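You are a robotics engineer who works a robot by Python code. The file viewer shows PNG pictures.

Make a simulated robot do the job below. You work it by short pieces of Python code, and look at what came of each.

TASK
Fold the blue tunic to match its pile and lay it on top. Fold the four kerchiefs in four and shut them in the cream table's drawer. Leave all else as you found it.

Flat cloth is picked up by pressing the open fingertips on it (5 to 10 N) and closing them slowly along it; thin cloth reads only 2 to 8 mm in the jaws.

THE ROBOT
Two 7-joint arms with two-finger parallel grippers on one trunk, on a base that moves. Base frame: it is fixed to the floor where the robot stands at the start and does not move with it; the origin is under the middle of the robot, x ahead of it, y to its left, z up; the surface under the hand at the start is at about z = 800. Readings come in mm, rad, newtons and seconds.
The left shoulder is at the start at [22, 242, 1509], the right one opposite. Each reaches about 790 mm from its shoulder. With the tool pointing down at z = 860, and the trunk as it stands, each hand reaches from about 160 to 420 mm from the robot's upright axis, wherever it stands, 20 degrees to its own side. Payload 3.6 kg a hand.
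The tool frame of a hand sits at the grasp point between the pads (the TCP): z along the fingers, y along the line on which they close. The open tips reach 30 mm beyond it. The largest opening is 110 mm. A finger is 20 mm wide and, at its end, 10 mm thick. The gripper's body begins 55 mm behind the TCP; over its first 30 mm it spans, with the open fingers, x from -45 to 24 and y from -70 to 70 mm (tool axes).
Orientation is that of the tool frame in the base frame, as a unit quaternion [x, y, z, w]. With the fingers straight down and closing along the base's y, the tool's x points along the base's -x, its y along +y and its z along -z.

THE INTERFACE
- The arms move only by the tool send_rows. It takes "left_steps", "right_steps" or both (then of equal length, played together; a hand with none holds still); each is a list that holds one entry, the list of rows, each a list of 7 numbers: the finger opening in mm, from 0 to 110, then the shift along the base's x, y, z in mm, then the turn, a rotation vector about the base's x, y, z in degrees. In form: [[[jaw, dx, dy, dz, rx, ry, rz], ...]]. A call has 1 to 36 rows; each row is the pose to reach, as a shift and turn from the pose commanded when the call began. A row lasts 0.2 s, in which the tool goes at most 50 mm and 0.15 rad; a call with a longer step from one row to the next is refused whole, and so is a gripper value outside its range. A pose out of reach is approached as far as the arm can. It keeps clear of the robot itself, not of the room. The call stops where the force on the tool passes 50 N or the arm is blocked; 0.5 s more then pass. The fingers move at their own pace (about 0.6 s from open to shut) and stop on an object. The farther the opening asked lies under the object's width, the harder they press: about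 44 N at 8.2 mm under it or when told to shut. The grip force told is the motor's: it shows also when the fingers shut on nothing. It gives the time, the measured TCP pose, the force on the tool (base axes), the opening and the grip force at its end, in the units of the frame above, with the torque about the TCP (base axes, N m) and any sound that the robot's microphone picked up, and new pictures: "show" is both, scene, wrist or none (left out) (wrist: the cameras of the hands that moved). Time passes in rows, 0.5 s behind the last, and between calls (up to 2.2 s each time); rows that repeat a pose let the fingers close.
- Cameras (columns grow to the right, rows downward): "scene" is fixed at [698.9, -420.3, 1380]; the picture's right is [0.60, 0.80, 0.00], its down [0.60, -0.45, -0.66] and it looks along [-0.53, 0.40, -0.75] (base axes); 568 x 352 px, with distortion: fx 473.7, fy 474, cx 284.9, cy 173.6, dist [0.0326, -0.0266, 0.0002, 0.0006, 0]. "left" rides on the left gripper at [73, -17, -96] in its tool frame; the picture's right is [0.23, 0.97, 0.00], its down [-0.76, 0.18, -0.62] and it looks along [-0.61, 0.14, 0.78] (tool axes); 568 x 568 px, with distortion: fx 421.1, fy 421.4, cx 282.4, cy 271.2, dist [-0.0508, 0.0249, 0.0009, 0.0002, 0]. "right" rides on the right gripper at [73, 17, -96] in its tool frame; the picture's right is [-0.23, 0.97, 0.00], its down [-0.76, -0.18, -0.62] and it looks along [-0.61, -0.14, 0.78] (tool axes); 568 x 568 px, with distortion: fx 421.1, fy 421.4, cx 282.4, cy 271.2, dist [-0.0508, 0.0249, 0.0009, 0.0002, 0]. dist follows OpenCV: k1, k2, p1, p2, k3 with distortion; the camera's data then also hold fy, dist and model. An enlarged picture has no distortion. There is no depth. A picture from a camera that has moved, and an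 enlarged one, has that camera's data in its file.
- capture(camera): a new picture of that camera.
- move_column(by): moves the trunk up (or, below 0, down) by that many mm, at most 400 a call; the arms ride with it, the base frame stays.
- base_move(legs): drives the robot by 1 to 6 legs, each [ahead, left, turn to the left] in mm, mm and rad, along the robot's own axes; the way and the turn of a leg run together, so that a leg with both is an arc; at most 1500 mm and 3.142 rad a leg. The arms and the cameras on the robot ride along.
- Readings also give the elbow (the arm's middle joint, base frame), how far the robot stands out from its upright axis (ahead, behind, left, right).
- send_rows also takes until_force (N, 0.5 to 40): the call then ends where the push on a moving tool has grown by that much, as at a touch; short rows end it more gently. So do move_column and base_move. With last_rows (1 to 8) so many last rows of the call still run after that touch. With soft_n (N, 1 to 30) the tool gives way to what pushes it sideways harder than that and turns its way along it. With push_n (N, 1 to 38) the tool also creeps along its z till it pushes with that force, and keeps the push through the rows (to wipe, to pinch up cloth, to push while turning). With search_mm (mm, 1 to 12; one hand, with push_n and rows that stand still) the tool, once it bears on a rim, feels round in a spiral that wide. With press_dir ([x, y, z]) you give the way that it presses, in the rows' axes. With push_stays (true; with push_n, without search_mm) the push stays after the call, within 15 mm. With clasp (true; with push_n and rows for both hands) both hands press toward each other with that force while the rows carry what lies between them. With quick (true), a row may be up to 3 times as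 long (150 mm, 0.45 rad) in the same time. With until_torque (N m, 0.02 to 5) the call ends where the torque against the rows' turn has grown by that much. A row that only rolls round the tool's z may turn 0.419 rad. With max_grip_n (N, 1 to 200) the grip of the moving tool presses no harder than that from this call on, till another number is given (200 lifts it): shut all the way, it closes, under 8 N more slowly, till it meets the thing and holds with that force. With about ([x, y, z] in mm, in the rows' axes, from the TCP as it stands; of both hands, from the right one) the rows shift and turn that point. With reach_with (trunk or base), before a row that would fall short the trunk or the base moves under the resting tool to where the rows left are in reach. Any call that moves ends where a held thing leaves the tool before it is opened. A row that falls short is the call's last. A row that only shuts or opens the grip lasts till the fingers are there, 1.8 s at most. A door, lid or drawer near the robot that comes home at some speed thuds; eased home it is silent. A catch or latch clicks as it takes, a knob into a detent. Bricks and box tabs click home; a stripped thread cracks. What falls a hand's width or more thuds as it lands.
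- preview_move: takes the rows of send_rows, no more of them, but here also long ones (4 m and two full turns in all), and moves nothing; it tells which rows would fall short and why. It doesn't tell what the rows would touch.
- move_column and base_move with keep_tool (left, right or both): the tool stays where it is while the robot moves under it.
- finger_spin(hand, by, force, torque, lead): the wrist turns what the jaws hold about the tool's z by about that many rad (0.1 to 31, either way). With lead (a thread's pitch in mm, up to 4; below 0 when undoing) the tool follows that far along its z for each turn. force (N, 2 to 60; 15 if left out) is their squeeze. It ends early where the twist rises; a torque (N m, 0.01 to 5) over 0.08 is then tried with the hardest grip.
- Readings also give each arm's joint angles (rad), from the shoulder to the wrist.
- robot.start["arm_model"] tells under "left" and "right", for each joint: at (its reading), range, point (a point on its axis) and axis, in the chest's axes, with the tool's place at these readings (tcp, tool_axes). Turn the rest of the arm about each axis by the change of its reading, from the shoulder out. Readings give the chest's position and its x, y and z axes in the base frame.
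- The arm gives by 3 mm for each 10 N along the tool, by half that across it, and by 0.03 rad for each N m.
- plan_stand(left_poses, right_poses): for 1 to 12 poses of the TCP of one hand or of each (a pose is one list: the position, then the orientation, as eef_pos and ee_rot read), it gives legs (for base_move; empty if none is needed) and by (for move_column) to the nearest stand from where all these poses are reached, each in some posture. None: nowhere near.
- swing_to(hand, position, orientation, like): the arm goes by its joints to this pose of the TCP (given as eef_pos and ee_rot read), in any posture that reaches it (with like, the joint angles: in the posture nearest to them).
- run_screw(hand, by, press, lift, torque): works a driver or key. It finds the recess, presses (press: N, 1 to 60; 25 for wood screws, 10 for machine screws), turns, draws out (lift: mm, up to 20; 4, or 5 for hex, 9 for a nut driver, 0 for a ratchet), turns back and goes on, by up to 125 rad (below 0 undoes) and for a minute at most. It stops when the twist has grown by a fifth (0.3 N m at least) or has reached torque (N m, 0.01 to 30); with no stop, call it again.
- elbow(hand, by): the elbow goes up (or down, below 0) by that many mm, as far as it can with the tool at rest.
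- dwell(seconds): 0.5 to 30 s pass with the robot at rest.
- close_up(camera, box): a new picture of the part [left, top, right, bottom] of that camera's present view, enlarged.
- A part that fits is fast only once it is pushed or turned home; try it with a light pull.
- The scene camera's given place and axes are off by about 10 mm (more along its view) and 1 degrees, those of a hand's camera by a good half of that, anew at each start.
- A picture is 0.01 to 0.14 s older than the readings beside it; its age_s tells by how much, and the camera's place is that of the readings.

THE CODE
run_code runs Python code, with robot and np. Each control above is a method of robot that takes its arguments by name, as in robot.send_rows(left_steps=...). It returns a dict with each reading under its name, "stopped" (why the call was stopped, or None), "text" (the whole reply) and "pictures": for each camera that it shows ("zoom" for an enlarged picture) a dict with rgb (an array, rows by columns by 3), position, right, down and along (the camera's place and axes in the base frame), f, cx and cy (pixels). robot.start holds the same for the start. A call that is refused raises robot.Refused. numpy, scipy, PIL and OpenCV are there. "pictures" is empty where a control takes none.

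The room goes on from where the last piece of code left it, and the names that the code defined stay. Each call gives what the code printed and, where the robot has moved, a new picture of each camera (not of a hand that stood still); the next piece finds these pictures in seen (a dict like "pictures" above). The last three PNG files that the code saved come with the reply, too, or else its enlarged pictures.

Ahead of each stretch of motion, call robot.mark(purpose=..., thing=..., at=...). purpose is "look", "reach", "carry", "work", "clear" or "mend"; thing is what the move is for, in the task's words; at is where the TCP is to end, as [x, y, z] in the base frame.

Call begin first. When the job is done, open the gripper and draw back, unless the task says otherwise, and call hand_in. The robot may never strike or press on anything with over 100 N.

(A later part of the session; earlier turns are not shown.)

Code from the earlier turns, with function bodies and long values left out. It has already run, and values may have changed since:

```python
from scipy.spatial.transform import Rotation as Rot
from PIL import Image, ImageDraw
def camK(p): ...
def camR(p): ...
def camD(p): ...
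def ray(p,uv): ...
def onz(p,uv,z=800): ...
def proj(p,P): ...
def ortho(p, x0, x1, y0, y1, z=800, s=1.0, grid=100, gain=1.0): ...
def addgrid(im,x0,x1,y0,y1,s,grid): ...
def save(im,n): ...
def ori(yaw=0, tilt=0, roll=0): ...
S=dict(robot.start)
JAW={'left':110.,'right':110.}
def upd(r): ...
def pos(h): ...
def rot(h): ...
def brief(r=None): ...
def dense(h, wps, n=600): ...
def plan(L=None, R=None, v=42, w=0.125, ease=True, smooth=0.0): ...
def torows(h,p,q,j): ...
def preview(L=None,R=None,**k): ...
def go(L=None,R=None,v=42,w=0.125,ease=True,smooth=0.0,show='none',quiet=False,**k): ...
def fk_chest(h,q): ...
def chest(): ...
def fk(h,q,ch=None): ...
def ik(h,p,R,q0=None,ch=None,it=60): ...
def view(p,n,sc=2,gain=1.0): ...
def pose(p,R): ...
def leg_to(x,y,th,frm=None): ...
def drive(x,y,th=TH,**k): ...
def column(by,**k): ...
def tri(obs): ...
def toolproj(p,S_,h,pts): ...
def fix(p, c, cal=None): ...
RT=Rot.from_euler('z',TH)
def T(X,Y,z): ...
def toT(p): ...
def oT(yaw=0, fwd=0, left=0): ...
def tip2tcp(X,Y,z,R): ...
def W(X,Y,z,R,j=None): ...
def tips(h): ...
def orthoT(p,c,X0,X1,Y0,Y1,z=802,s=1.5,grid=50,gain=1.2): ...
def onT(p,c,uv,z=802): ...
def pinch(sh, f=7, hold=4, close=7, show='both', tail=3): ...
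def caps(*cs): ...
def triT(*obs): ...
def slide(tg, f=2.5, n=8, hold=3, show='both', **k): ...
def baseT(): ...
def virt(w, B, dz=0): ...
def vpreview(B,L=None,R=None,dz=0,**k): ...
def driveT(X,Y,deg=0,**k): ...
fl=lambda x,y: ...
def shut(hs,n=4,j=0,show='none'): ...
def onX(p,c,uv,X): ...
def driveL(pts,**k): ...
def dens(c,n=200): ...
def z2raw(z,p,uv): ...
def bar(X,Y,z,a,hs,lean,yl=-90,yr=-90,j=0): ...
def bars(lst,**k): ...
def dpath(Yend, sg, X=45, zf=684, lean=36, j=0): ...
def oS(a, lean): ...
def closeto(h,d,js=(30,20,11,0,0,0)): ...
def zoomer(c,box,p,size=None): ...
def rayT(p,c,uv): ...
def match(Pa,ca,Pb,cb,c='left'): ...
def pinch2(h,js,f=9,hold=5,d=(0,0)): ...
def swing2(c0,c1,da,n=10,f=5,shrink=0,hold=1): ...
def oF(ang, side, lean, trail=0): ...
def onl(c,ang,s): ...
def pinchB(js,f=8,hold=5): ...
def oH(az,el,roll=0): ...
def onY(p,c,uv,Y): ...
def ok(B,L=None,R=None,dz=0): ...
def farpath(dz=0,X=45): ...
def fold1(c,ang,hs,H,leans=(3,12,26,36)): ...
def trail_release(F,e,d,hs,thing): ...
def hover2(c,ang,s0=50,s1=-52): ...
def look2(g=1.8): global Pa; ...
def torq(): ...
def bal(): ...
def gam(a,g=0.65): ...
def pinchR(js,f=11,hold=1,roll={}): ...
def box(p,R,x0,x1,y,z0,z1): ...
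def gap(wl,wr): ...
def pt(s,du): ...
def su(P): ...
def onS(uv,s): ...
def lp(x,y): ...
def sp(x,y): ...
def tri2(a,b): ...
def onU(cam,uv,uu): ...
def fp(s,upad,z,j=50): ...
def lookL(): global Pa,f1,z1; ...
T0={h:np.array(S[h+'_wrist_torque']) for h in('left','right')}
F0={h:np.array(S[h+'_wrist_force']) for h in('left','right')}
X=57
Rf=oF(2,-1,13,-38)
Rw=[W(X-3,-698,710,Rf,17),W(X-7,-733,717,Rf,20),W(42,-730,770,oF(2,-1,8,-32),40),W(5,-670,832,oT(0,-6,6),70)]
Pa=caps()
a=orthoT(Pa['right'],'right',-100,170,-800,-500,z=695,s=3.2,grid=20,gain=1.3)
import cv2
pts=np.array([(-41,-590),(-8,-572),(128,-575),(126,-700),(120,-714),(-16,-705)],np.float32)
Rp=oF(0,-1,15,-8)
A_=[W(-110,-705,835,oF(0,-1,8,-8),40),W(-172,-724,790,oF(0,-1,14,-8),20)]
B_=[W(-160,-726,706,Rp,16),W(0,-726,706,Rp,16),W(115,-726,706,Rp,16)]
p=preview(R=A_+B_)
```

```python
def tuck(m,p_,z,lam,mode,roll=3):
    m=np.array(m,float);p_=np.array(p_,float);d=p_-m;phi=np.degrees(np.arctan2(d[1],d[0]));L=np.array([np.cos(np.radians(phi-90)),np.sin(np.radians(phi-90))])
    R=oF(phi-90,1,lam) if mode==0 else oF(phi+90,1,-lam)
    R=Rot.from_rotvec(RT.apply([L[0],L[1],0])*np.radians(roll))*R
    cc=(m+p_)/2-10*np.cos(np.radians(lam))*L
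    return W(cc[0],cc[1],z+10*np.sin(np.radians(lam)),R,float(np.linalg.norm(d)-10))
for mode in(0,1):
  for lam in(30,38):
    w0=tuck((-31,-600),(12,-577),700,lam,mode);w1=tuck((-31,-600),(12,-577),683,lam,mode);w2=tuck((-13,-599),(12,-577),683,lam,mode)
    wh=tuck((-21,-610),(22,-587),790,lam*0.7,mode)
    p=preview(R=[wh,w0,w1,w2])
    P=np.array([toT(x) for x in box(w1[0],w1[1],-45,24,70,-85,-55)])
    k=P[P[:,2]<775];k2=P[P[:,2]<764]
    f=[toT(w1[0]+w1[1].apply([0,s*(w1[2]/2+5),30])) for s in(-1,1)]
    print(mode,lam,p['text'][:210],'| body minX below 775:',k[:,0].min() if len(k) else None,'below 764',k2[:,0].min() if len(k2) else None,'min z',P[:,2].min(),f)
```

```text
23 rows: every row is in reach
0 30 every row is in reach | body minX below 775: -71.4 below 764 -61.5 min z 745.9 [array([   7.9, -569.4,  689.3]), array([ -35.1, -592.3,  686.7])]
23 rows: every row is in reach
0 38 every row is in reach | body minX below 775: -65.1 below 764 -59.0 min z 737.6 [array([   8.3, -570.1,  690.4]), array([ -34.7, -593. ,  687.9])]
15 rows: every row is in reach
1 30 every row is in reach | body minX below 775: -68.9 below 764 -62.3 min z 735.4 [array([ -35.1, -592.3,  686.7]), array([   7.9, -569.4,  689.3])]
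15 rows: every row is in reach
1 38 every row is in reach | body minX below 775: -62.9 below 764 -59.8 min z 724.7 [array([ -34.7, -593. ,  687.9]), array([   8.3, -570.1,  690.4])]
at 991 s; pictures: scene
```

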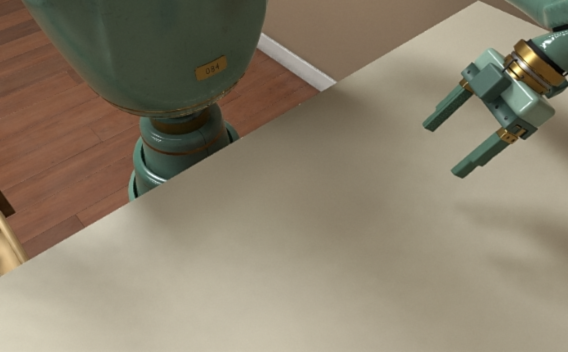

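```python
lam=37;m0=(-31,-600);p0=(12,-577)
robot.mark(purpose='mend',thing='green kerchief',at=[float(x) for x in tuck(m0,p0,683,lam,1)[0]])
r=go(R=[tuck((-21,-612),(22,-589),780,lam*0.8,1),tuck(m0,p0,703,lam,1)],v=28,smooth=0.6,quiet=True)
Pa=caps();torq()
a=orthoT(Pa['right'],'right',-70,70,-670,-530,z=686,s=6,grid=10,gain=1.5)
b=np.array(Image.fromarray(np.clip(Pa['right']['rgb']*1.5,0,255).astype(np.uint8)).resize((a.shape[0],a.shape[0]),Image.LANCZOS))
Image.fromarray(np.hstack([a,b])).save('o.png')
```

```text
left F [ 0.8 -0.3  0.2] Ttool [ 0.13  0.   -0.01] [467.5  -8.3 925.8] 80.0
right F [-0.5  0.3  0.7] Ttool [-0.02 -0.12 -0.01] [ -13.7 -581.4  708.6] 38.0
at 994 s; pictures: scene, right, o.png
```

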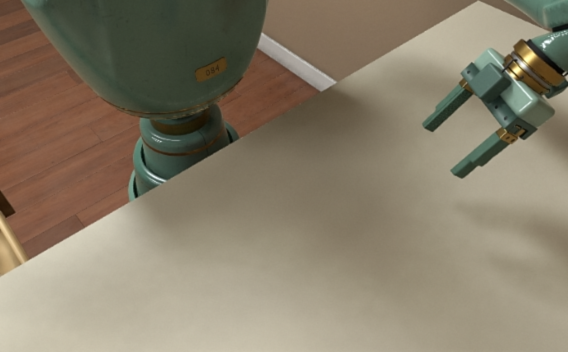

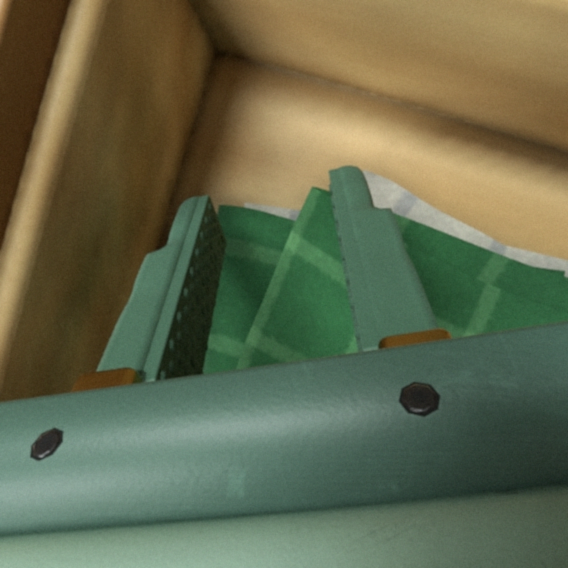

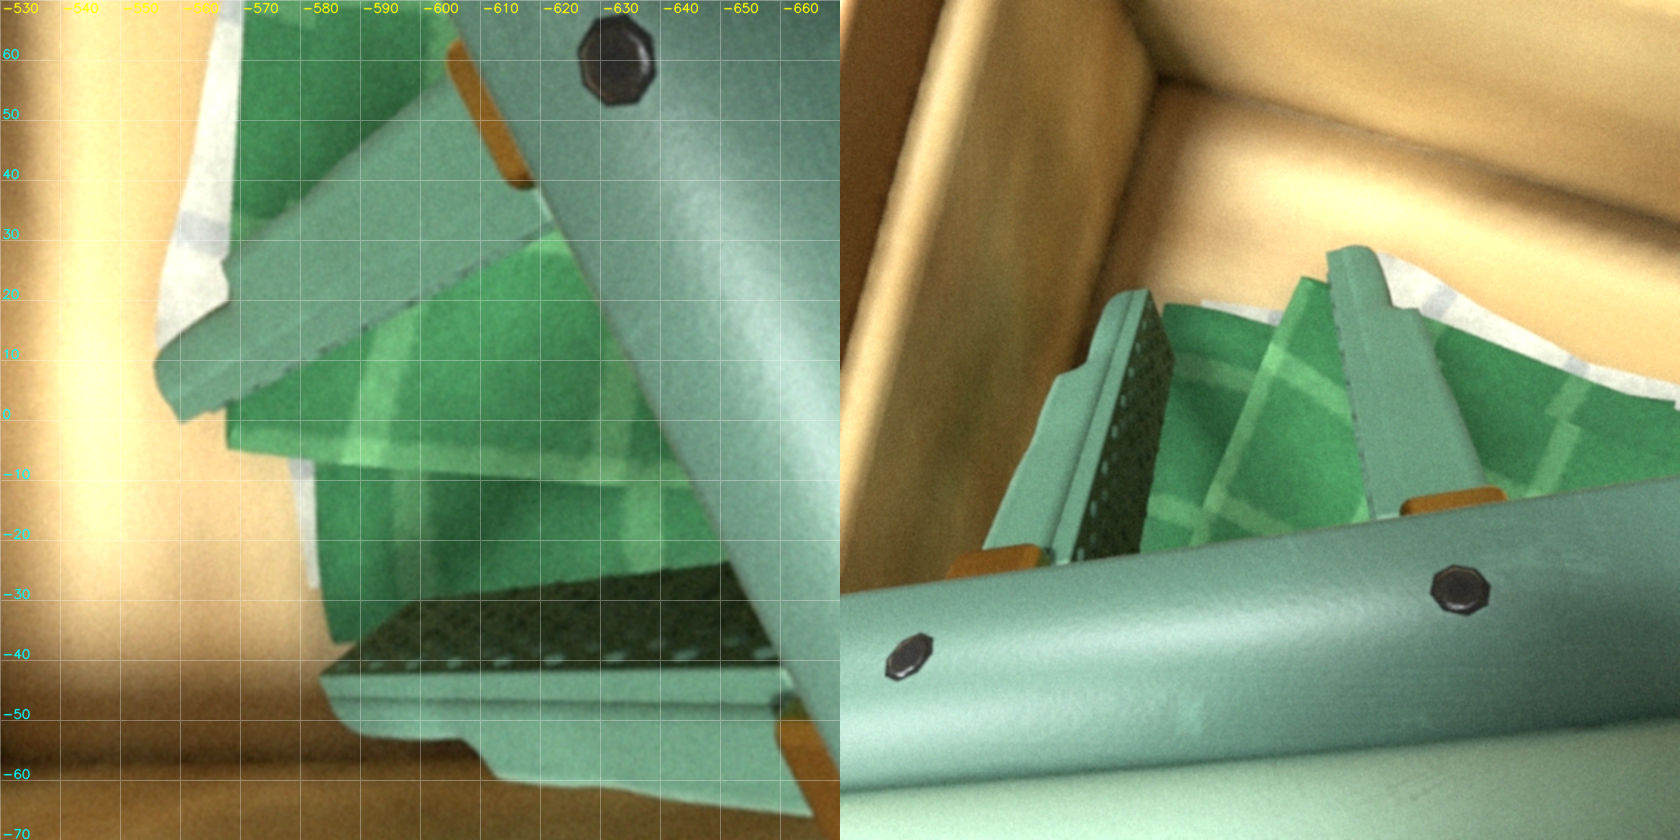

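```python
print(onT(Pa['right'],'right',(103,0),760),onT(Pa['right'],'right',(3,345),760),onT(Pa['right'],'right',(215,55),681))
m0=(-29,-594);p0=(12,-574)
r=go(R=[tuck(m0,p0,690,lam,1)],v=10,quiet=True);torq()
T0['right']=np.array(S['right_wrist_torque']);F0['right']=np.array(S['right_wrist_force'])
r=upd(robot.send_rows(right_steps=[[[float(JAW['right']),0.,0.,-1.5*k,0.,0.,0.] for k in range(1,11)]],until_force=3.0));print(r['stopped']);torq()
R=rot('right').inv();F_=R.apply(np.array(S['right_wrist_force'])-F0['right']);Tq=R.apply(np.array(S['right_wrist_torque'])-T0['right']);print(F_.round(2),Tq.round(3),'load y',1000*(Tq[0]+0.03*F_[1])/F_[2])
Pa=caps()
a=orthoT(Pa['right'],'right',-70,70,-670,-530,z=686,s=6,grid=10,gain=1.5)
b=np.array(Image.fromarray(np.clip(Pa['right']['rgb']*1.5,0,255).astype(np.uint8)).resize((a.shape[0],a.shape[0]),Image.LANCZOS))
Image.fromarray(np.hstack([a,b])).save('o.png')
```

```text
[[ -57.1 -554.1  760. ]] [[ -56.7 -635.1  760. ]] [[ -59.1 -527.9  681. ]]
left F [ 0.6 -0.4  0.1] Ttool [ 0.11  0.01 -0.01] [467.4  -8.6 925.3] 80.0
right F [-0.7 -0.1  0.8] Ttool [-0.09 -0.11 -0.01] [ -10.8 -577.1  695.3] 35.1
stopped in row 9 (right hand): the force on the tool changed by as much as was asked; the commanded pose now lies on the row's line, as far along as the tool got
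left F [ 0.4 -0.3  0.1] Ttool [ 0.1   0.01 -0.01] [467.2  -8.3 925.2] 80.0
right F [-0.6 -0.5  1.8] Ttool [-0.12 -0.07 -0.01] [ -11.2 -576.6  687.1] 35.1
[ 0.28 -0.06 -1.04] [-0.03  0.04  0.  ] load y 33.592850751857775
at 998 s; pictures: scene, right, o.png
```

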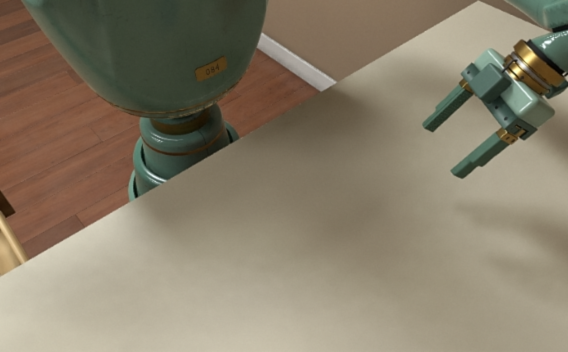

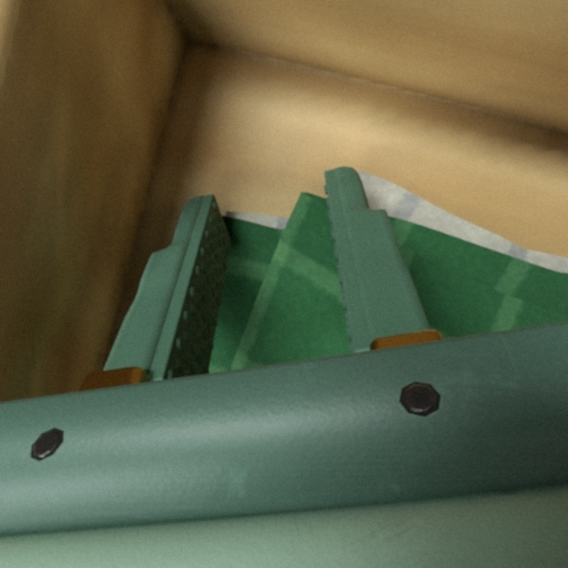

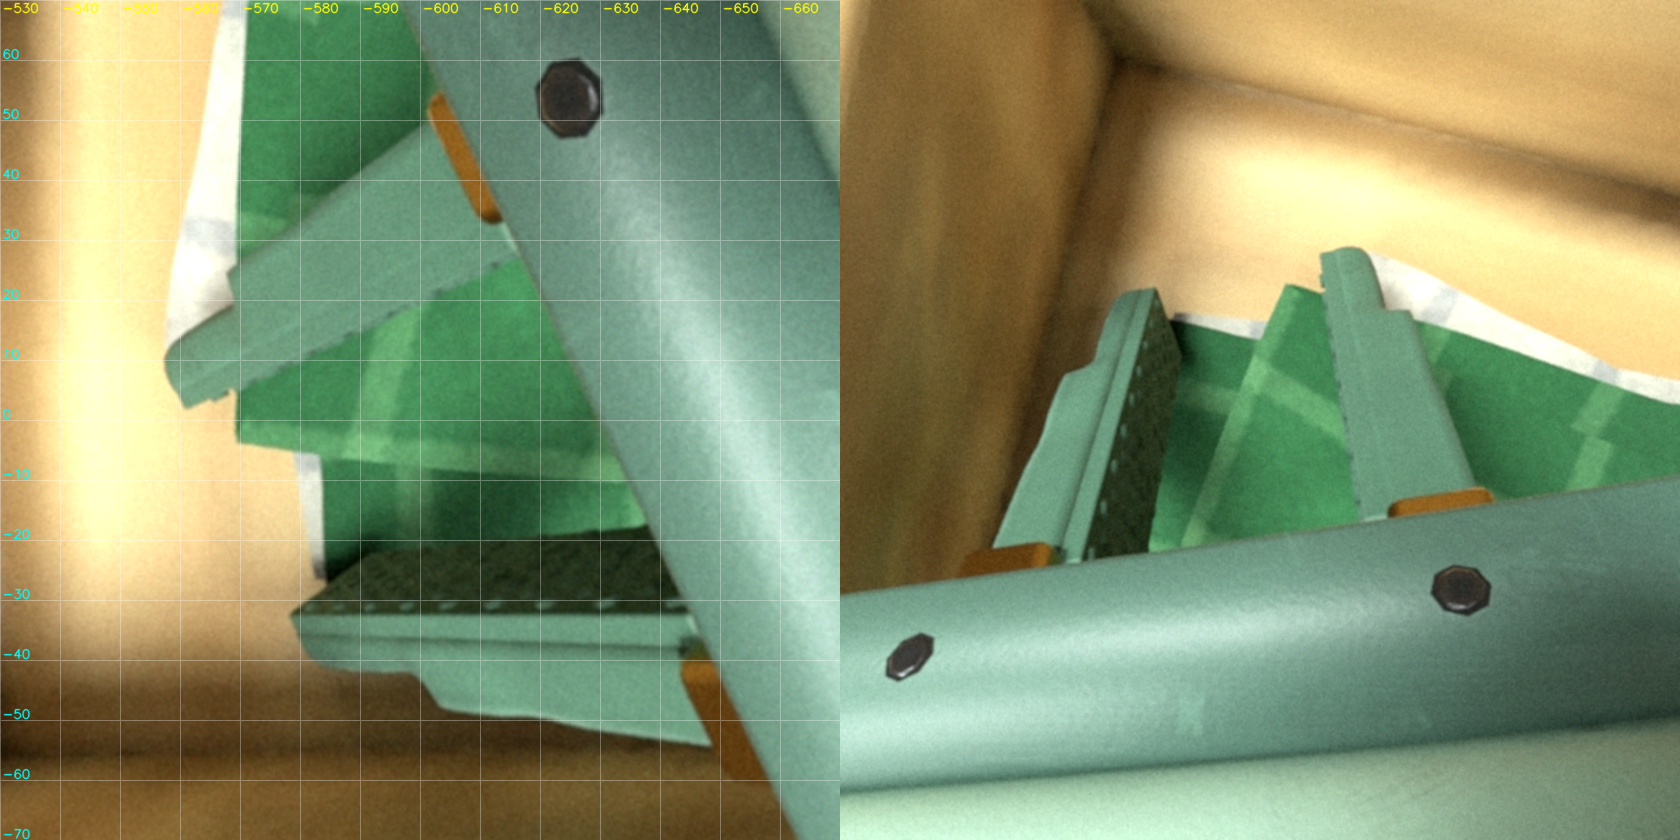

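```python
def loadR():
    R=rot('right').inv();F_=R.apply(np.array(S['right_wrist_force'])-F0['right']);Tq=R.apply(np.array(S['right_wrist_torque'])-T0['right']);y=1000*(Tq[0]+0.03*F_[1])/F_[2];print(F_.round(2),Tq.round(3),'load y',round(y,1),tips('right'));return y
Lv=RT.apply([np.cos(np.radians(26-90)),np.sin(np.radians(26-90)),0])
def rollR(deg,f=5,n=4):
    rv=Lv*deg
    return upd(robot.send_rows(right_steps=[[[float(JAW['right']),0.,0.,0.]+[float(x) for x in rv]]*n],push_n=f,press_dir=[0,0,-1]))
r=rollR(0.8);y=loadR()
```

```text
[ 2.52  0.99 -3.29] [0.03 0.06 0.04] load y -17.7 [ -10.9 -576.8  686.7]
at 999 s; pictures: scene
```

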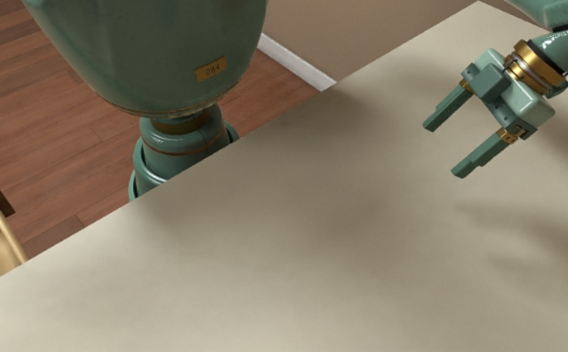

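```python
w0=tuck(m0,p0,683,lam,1,3.8);rows=[]
for t in[0,0,0.15,0.35,0.55,0.75,0.9,1,1]:
    w=tuck((m0[0]+19*t,m0[1]+0.5*t),p0,683,lam,1,3.45)
    rows.append([float(w[2])]+[float(x) for x in w[0]-w0[0]]+[float(x) for x in (w[1]*w0[1].inv()).as_rotvec(degrees=True)])
print(np.round(rows[-1],1))
r=upd(robot.send_rows(right_steps=[rows],push_n=5,press_dir=[0,0,-1]));JAW['right']=rows[-1][0];y=loadR()
Pa=caps()
a=orthoT(Pa['right'],'right',-70,70,-670,-530,z=686,s=6,grid=10,gain=1.5)
b=np.array(Image.fromarray(np.clip(Pa['right']['rgb']*1.5,0,255).astype(np.uint8)).resize((a.shape[0],a.shape[0]),Image.LANCZOS))
Image.fromarray(np.hstack([a,b])).save('o.png')
```

```text
[19.4 12.   2.2  0.  -0.2  0.3 15.5]
[ 3.31 -0.85 -3.22] [0.04 0.09 0.04] load y -5.2 [  -4.1 -577.2  686.4]
at 1001 s; pictures: scene, right, o.png
```

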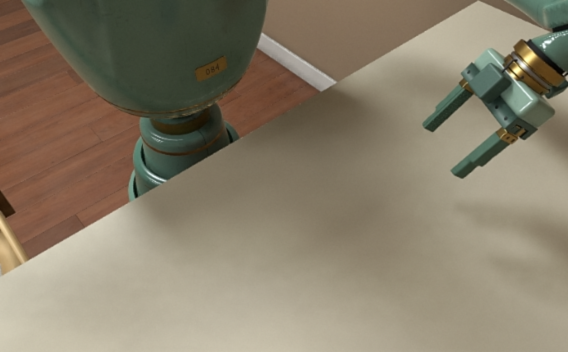

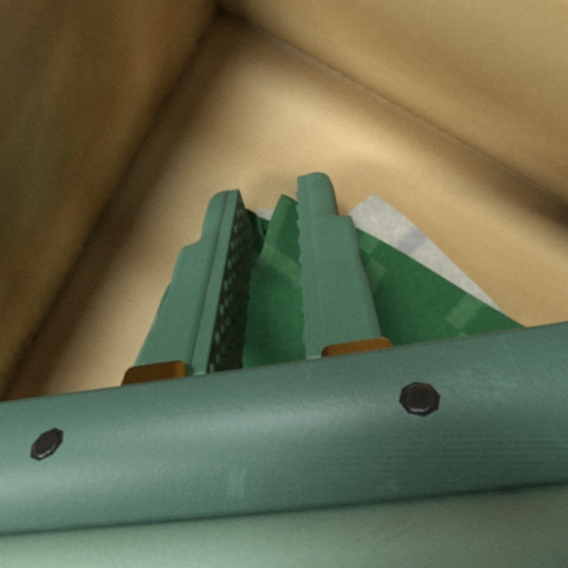

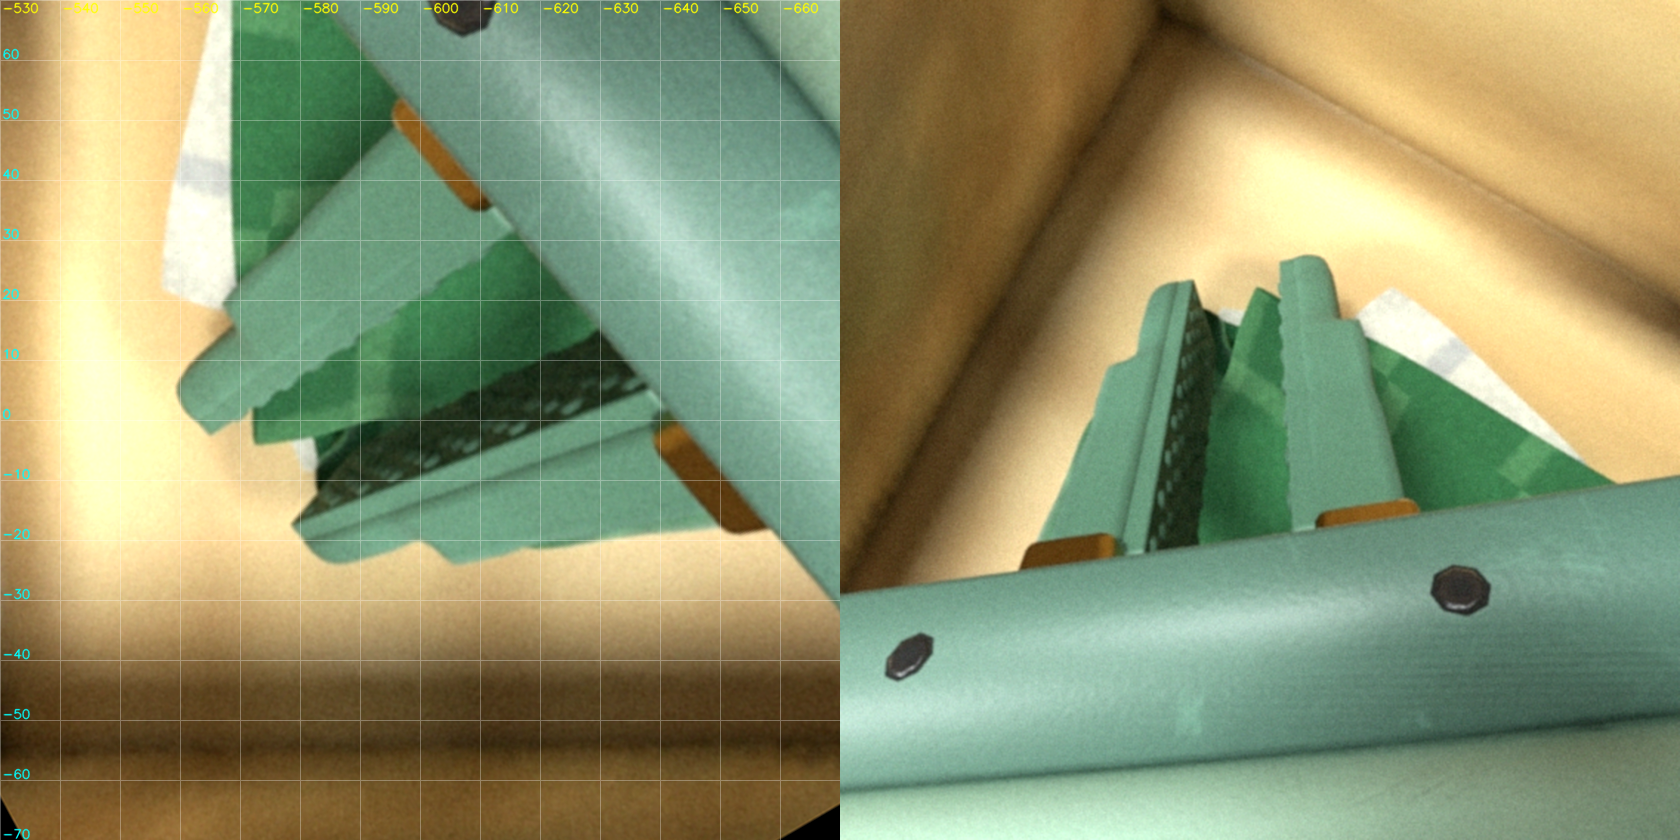

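```python
robot.mark(purpose='clear',thing='green kerchief',at=[float(x) for x in T(-5,-660,862)])
t_=tips('right');Rn=rot('right')
Rw=[W(t_[0]+1,t_[1],712,Rn,JAW['right']),W(t_[0]+6,t_[1]-15,775,oT(-35,-2,18),40),W(-5,-655,835,oT(0,-4,4),84)]
p=preview(R=Rw);print(p['text'][:200])
r=go(R=Rw[:1],v=12,ease=False,quiet=True)
r=go(R=Rw[1:],v=30,smooth=0.6,quiet=True)
Pa=caps()
a=orthoT(Pa['right'],'right',-100,170,-800,-500,z=692,s=3.2,grid=20,gain=1.3)
Image.fromarray(a).save('o.png')
Image.fromarray(np.clip(Pa['right']['rgb']*1.4,0,255).astype(np.uint8)).resize((1136,1136),Image.LANCZOS).save('z1.png')
```

```text
11 rows: every row is in reach
every row is in reach
at 1005 s; pictures: scene, right, o.png, z1.png
```

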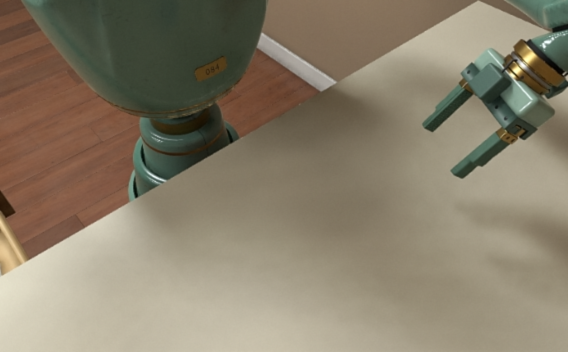

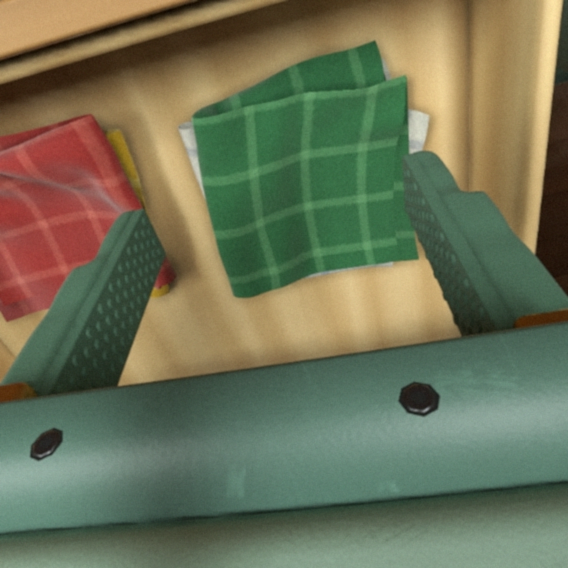

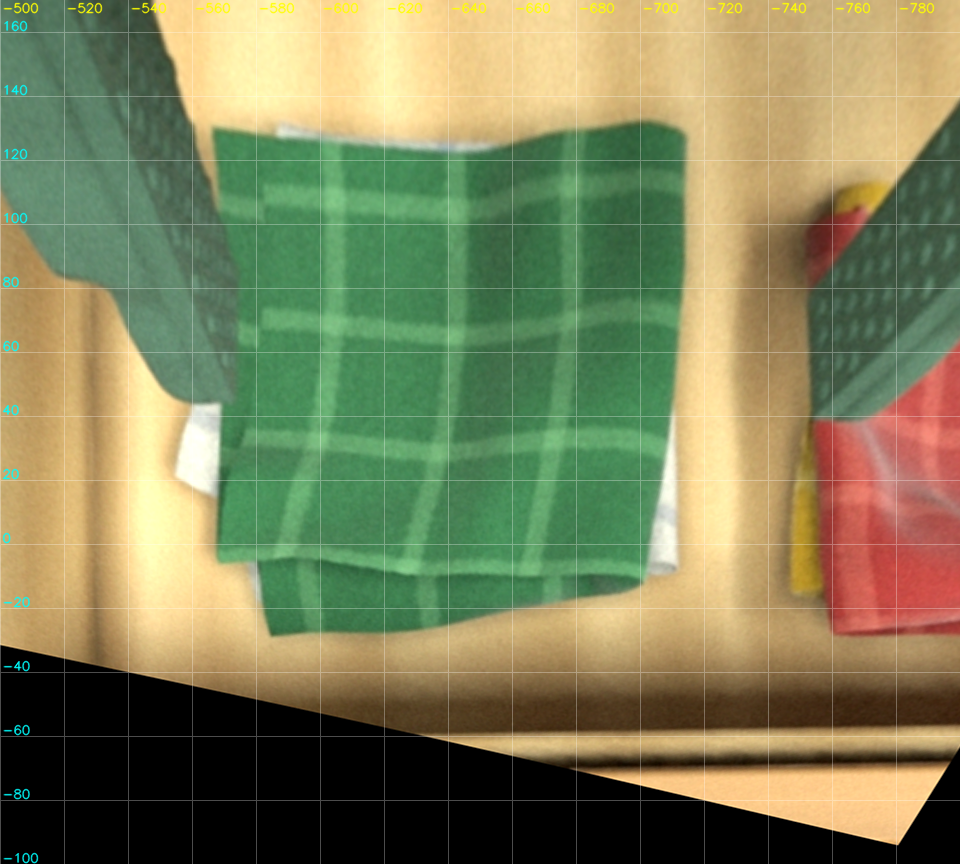

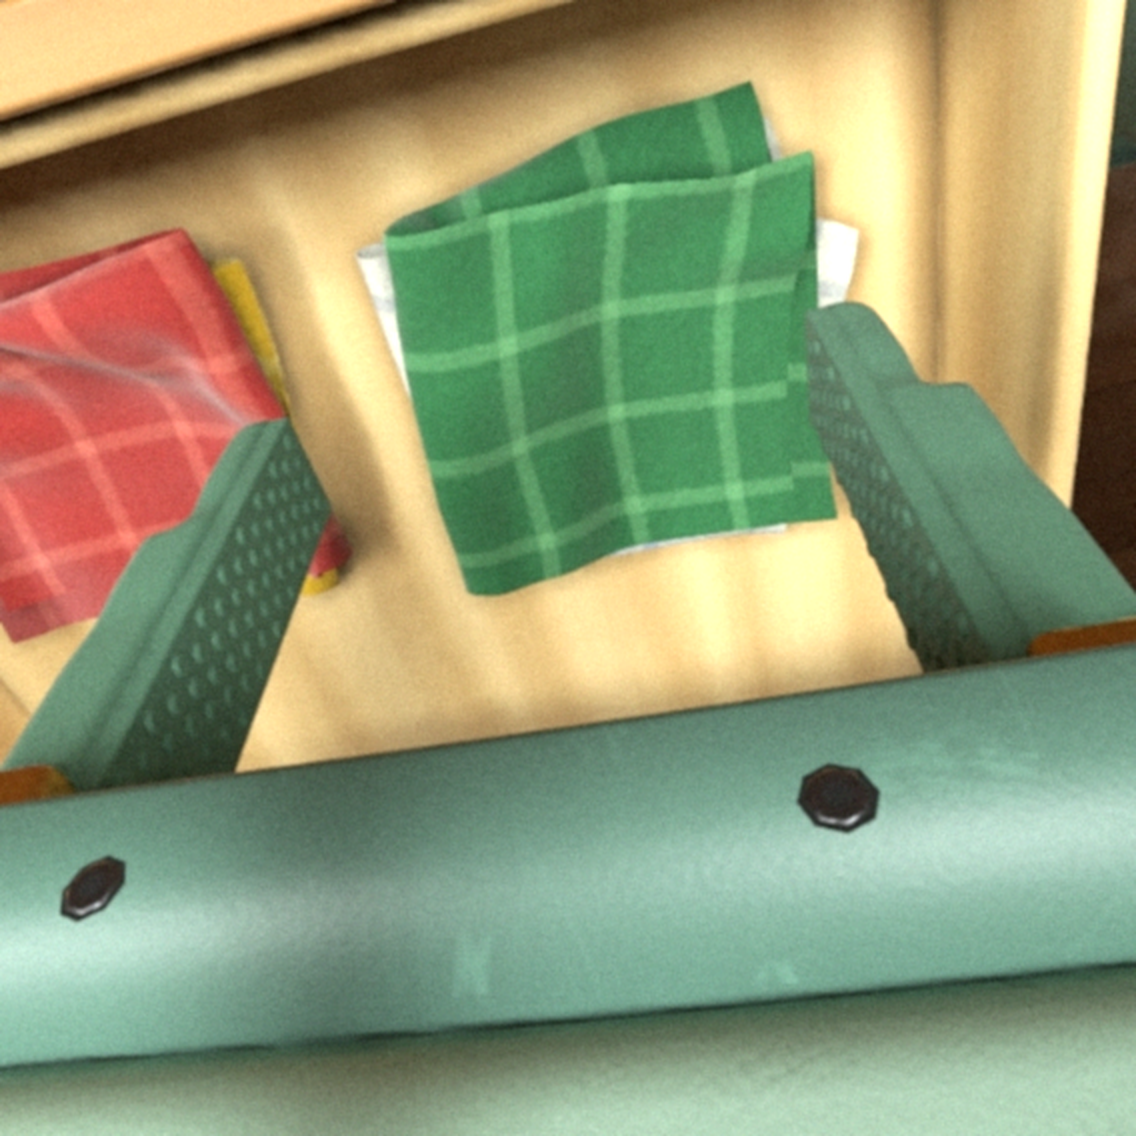

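```python
res=[]
for yaw,ln,tr in[(0,12,0),(0,12,12),(0,8,20),(0,12,-15),(15,12,10),(-15,12,10),(0,5,0)]:
    Rp=oF(yaw,-1,ln,tr)
    A_=[W(-100,-700,825,oF(yaw/2,-1,ln/3,tr/2),40),W(-165,-724,785,oF(yaw,-1,ln*0.7,tr),20)]
    B_=[W(-160,-726,706,Rp,16),W(0,-726,706,Rp,16),W(120,-726,706,Rp,16)]
    p=preview(R=A_+B_);print(yaw,ln,tr,p['text'][:180])
```

```text
15 rows: right hand would fall short: row 7, 8, 9 (row 7: joint 2, 3 at its end (1 is at the shoulder); short by 36.0 mm and 0.035 rad; another posture of the arm reaches the last pose; with reach_with the robot looks for a place from which the rows are in reach)
0 12 0 right hand would fall short: row 7, 8, 9 (row 7: joint 2, 3 at its end (1 is at the shoulder); short by 36.0 mm and 0.035 rad; another posture of the arm reaches the last pose; wit
15 rows: every row is in reach
0 12 12 every row is in reach
14 rows: every row is in reach
0 8 20 every row is in reach
15 rows: every row is in reach
0 12 -15 every row is in reach
15 rows: every row is in reach
15 12 10 every row is in reach
15 rows: every row is in reach
-15 12 10 every row is in reach
15 rows: right hand would fall short: row 7, 8 (row 7: joint 2, 3 at its end (1 is at the shoulder); short by 15.0 mm and 0.0 rad; another posture of the arm reaches the last pose; with reach_with the robot looks for a place from which the rows are in reach)
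0 5 0 right hand would fall short: row 7, 8 (row 7: joint 2, 3 at its end (1 is at the shoulder); short by 15.0 mm and 0.0 rad; another posture of the arm reaches the last pose; with rea
at 1005 s; pictures: scene
```

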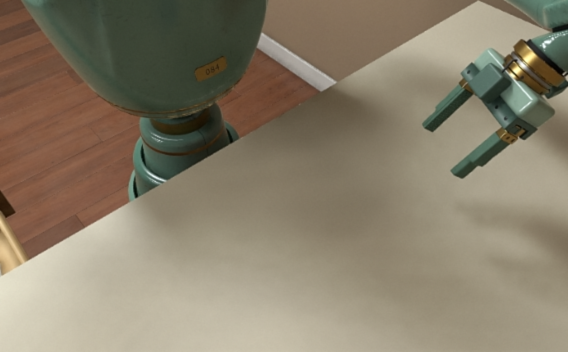

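```python
Rp=oF(0,-1,12,16)
A_=[W(-100,-700,825,oF(0,-1,4,8),40),W(-165,-724,785,oF(0,-1,9,16),20)]
B_=[W(-160,-726,706,Rp,16),W(0,-726,706,Rp,16),W(120,-726,706,Rp,16)]
p=preview(R=A_+B_);print(p['text'][:180])
robot.mark(purpose='reach',thing="cream table's drawer",at=[float(x) for x in B_[0][0]])
r=go(R=A_,v=34,smooth=0.6)
Pa=caps()
a=orthoT(Pa['right'],'right',-200,-20,-860,-600,z=719,s=3.6,grid=20,gain=1.4)
Image.fromarray(a).save('o.png')
```

```text
15 rows: every row is in reach
every row is in reach
t 1006.4 stopped: None
  left [474.2, 34.9, 949.8] zxy [-115.3    0.1  -35.1] open 80.0 F [0.5, -0.4, 0.0] q [1.131, 0.52, -0.93, 1.306, 2.306, -2.039, -0.738]
  right [-127.2, -723.9, 813.1] zxy [  3.1 -16.   -9.4] open 19.4 F [-0.4, -0.8, 0.3] q [0.04, 1.562, -2.313, 1.78, 1.656, 1.297, -0.803]
  base [-28.8, -143.8, 0.069] chest [16.7, -141.1, 1213.5] col [-326.0, 437.0]
  | right joints allow a turn about the tool's z of: [3.665, -2.094]
at 1006 s; pictures: scene, right, o.png
```

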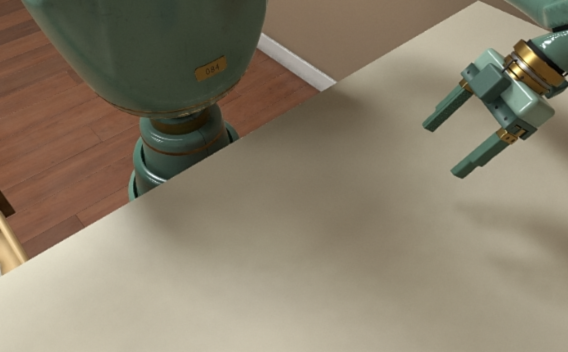

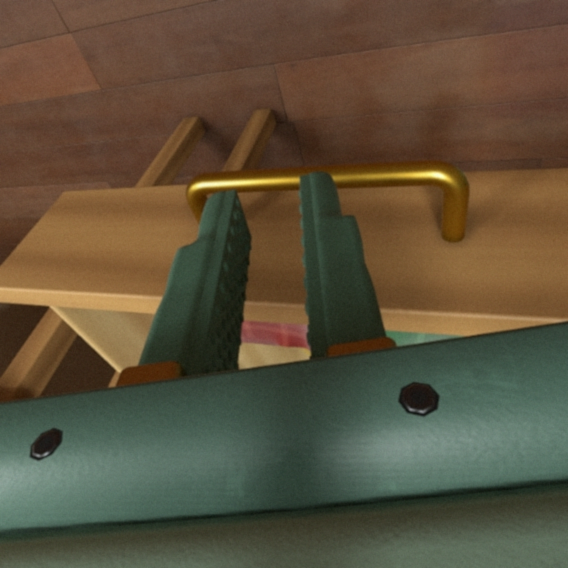

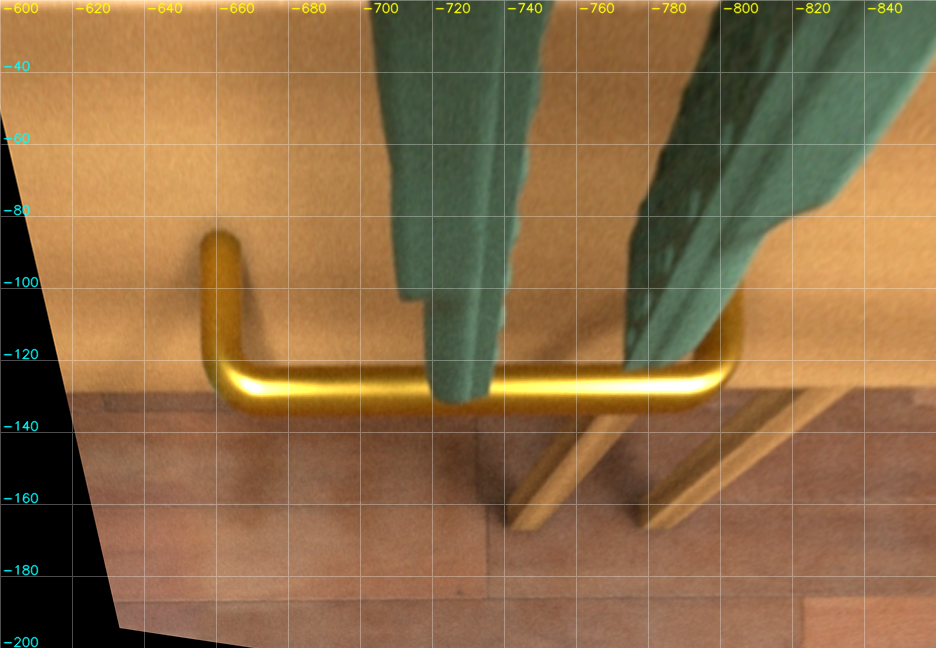

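```python
r=go(R=[W(-158,-731,730,Rp,16),W(-150,-732,703,Rp,16)],v=24,quiet=True);torq()
robot.mark(purpose='work',thing="cream table's drawer",at=[float(x) for x in W(114,-732,703,Rp)[0]])
r=go(R=[W(85,-732,703,Rp,16)],v=20,quiet=True);torq();print(r['text'][-300:])
Pa=caps()
```

```text
left F [ 0.7 -0.4  0.1] Ttool [ 0.13  0.02 -0.  ] [467.2  -8.5 925.3] 80.0
right F [-0.6 -1.2  0.7] Ttool [-0.16 -0.07  0.  ] [-150.3 -732.2  702.8] 16.5
left F [ 0.5 -0.3  0.1] Ttool [ 0.09  0.01 -0.02] [466.6  -8.5 925.9] 80.0
right F [-9.6 -0.2 -1.4] Ttool [-0.18  0.15  0.11] [  79.9 -731.3  703.3] 16.5
 about the tool's z of: [4.363, -1.571]
trunk travel left (down, up): [-326.0, 437.0]
robot x, y, heading: [-28.8, -143.8, 0.069]
stands out: [620.0, 320.0, 460.0, 620.0]
chest position: [16.0, -141.3, 1213.4]
chest axes: [[0.99, 0.0671, -0.1241], [-0.0676, 0.9977, 0.0003], [0.1238, 0.0081, 0.9923]]
at 1011 s; pictures: scene, right
```

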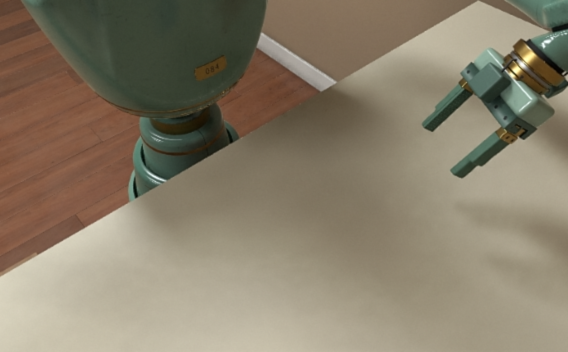

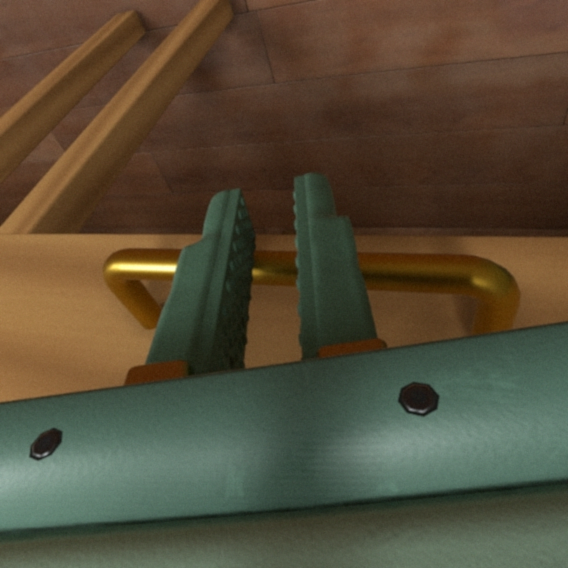

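```python
dx=RT.apply([1,0,0])
r=upd(robot.send_rows(right_steps=[[[16.]+[float(x) for x in dx*4*k]+[0.,0.,0.] for k in range(1,15)]],until_force=11));print(r['stopped']);torq()
print([l for l in r['text'].split('\n') if 'sound' in l.lower() or 'click' in l.lower() or 'thud' in l.lower()])
```

```text
stopped in row 12 (right hand): the force on the tool changed by as much as was asked; the commanded pose now lies on the row's line, as far along as the tool got
left F [ 0.7 -0.3  0. ] Ttool [ 0.13 -0.01 -0.02] [466.6  -8.4 925.9] 80.0
right F [-6.  -1.7  1.1] Ttool [-0.1  -0.03  0.07] [ 116.8 -731.8  702.7] 16.5
['heard: thud']
at 1014 s; pictures: scene, right
```

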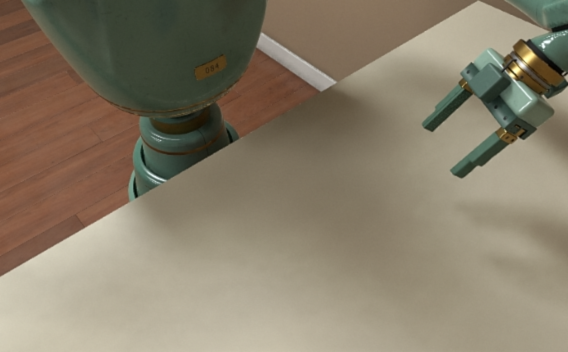

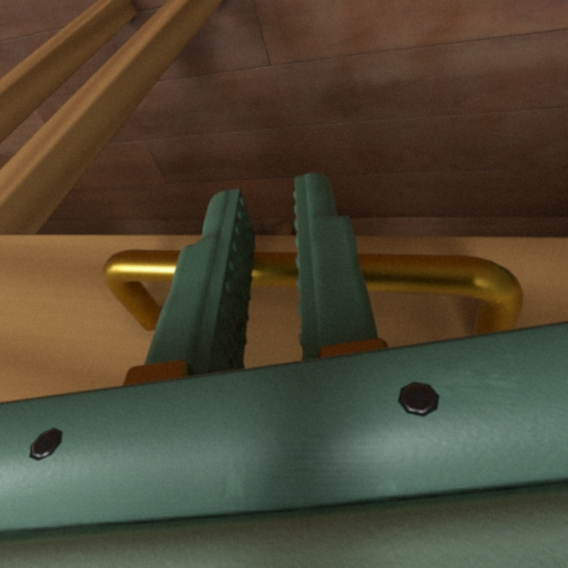

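```python
Rw=[W(70,-732,708,Rp,30),W(40,-745,790,oF(0,-1,14,14),70),W(70,-790,900,oF(0,-1,6,14),90)]
p=preview(R=Rw);print(p['text'][:200])
robot.mark(purpose='clear',thing="cream table's drawer",at=[float(x) for x in Rw[-1][0]])
r=go(R=Rw[:2],v=26,smooth=0.5,quiet=True)
Pa=caps();Pd=Pa
Image.fromarray(np.clip(Pa['right']['rgb']*1.4,0,255).astype(np.uint8)).resize((1136,1136),Image.LANCZOS).save('z1.png')
```

```text
8 rows: every row is in reach
every row is in reach
at 1016 s; pictures: scene, right, z1.png
```

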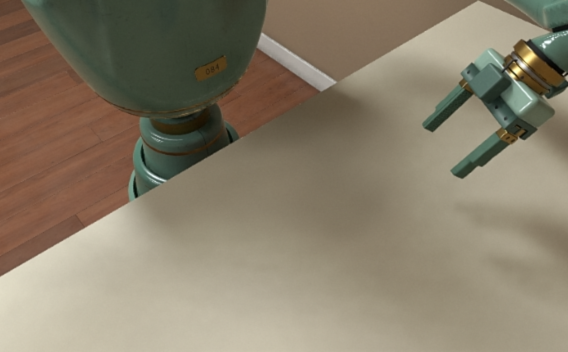

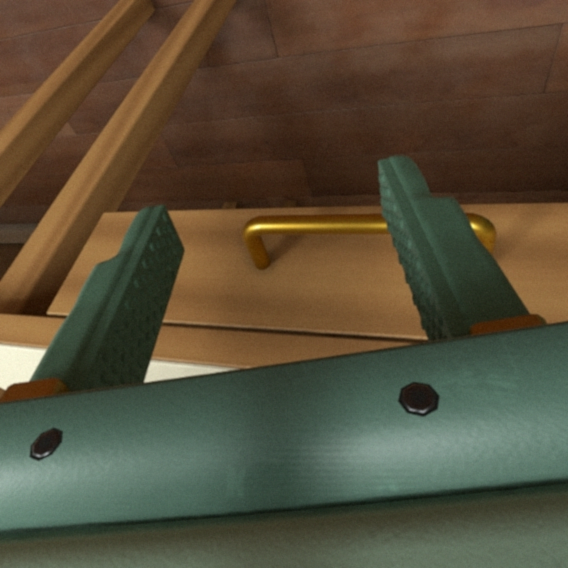

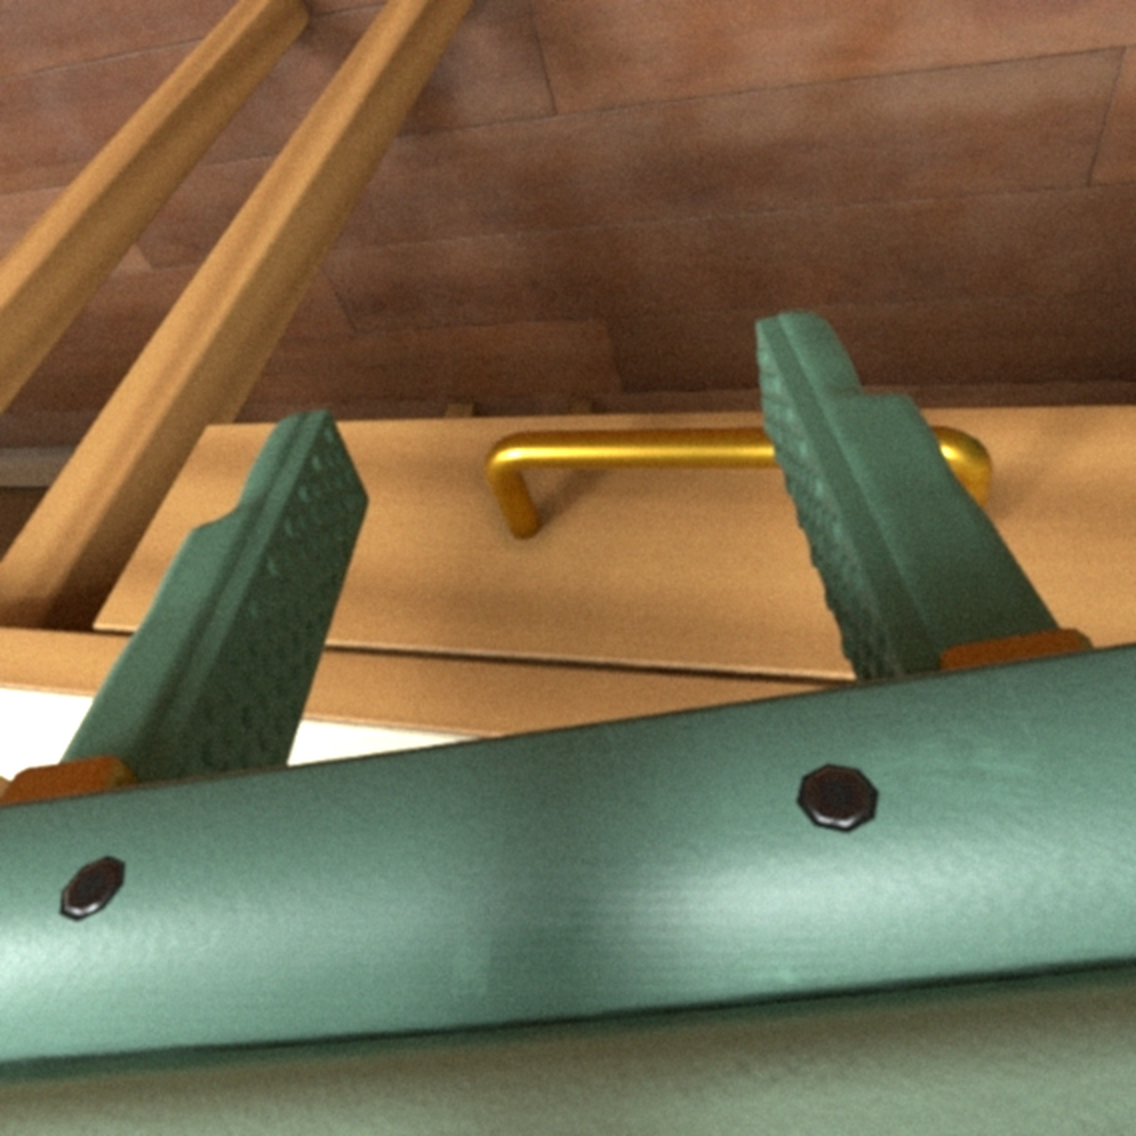

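```python
print('bar',onT(Pa['right'],'right',(320,224),719))
for w in[W(70,-830,945,oF(-4,-1,22,14),90),W(80,-860,935,oF(0,-1,20,10),90),W(90,-860,925,oF(0,-1,15,5),90)]:
    p=preview(R=[w]);print(p['text'][:160])
    if 'every row' in p['text']:
        robot.mark(purpose='clear',thing="cream table's drawer",at=[float(x) for x in w[0]])
        r=go(R=[w],v=32,quiet=True);break
Pa=caps();torq()
Image.fromarray(np.clip(Pa['right']['rgb']*1.4,0,255).astype(np.uint8)).resize((1136,1136),Image.LANCZOS).save('z1.png')
zl,fl=zoomer('left',[290,280,450,420],Pa['left'],(800,800))
Image.fromarray(np.clip(zl['rgb']*1.3,0,255).astype(np.uint8)).resize((800,800),Image.LANCZOS).save('z2.png')
```

```text
bar [[ 128.1 -751.2  719. ]]
6 rows: every row is in reach
every row is in reach
left F [ 0.4 -0.4  0.1] Ttool [ 0.09  0.02 -0.  ] [467.2  -8.6 925.6] 80.0
right F [-0.7 -1.3  0.2] Ttool [-0.15 -0.08  0.01] [  69.8 -829.6  944.9] 88.7
at 1018 s; pictures: scene, right, z1.png, z2.png
```

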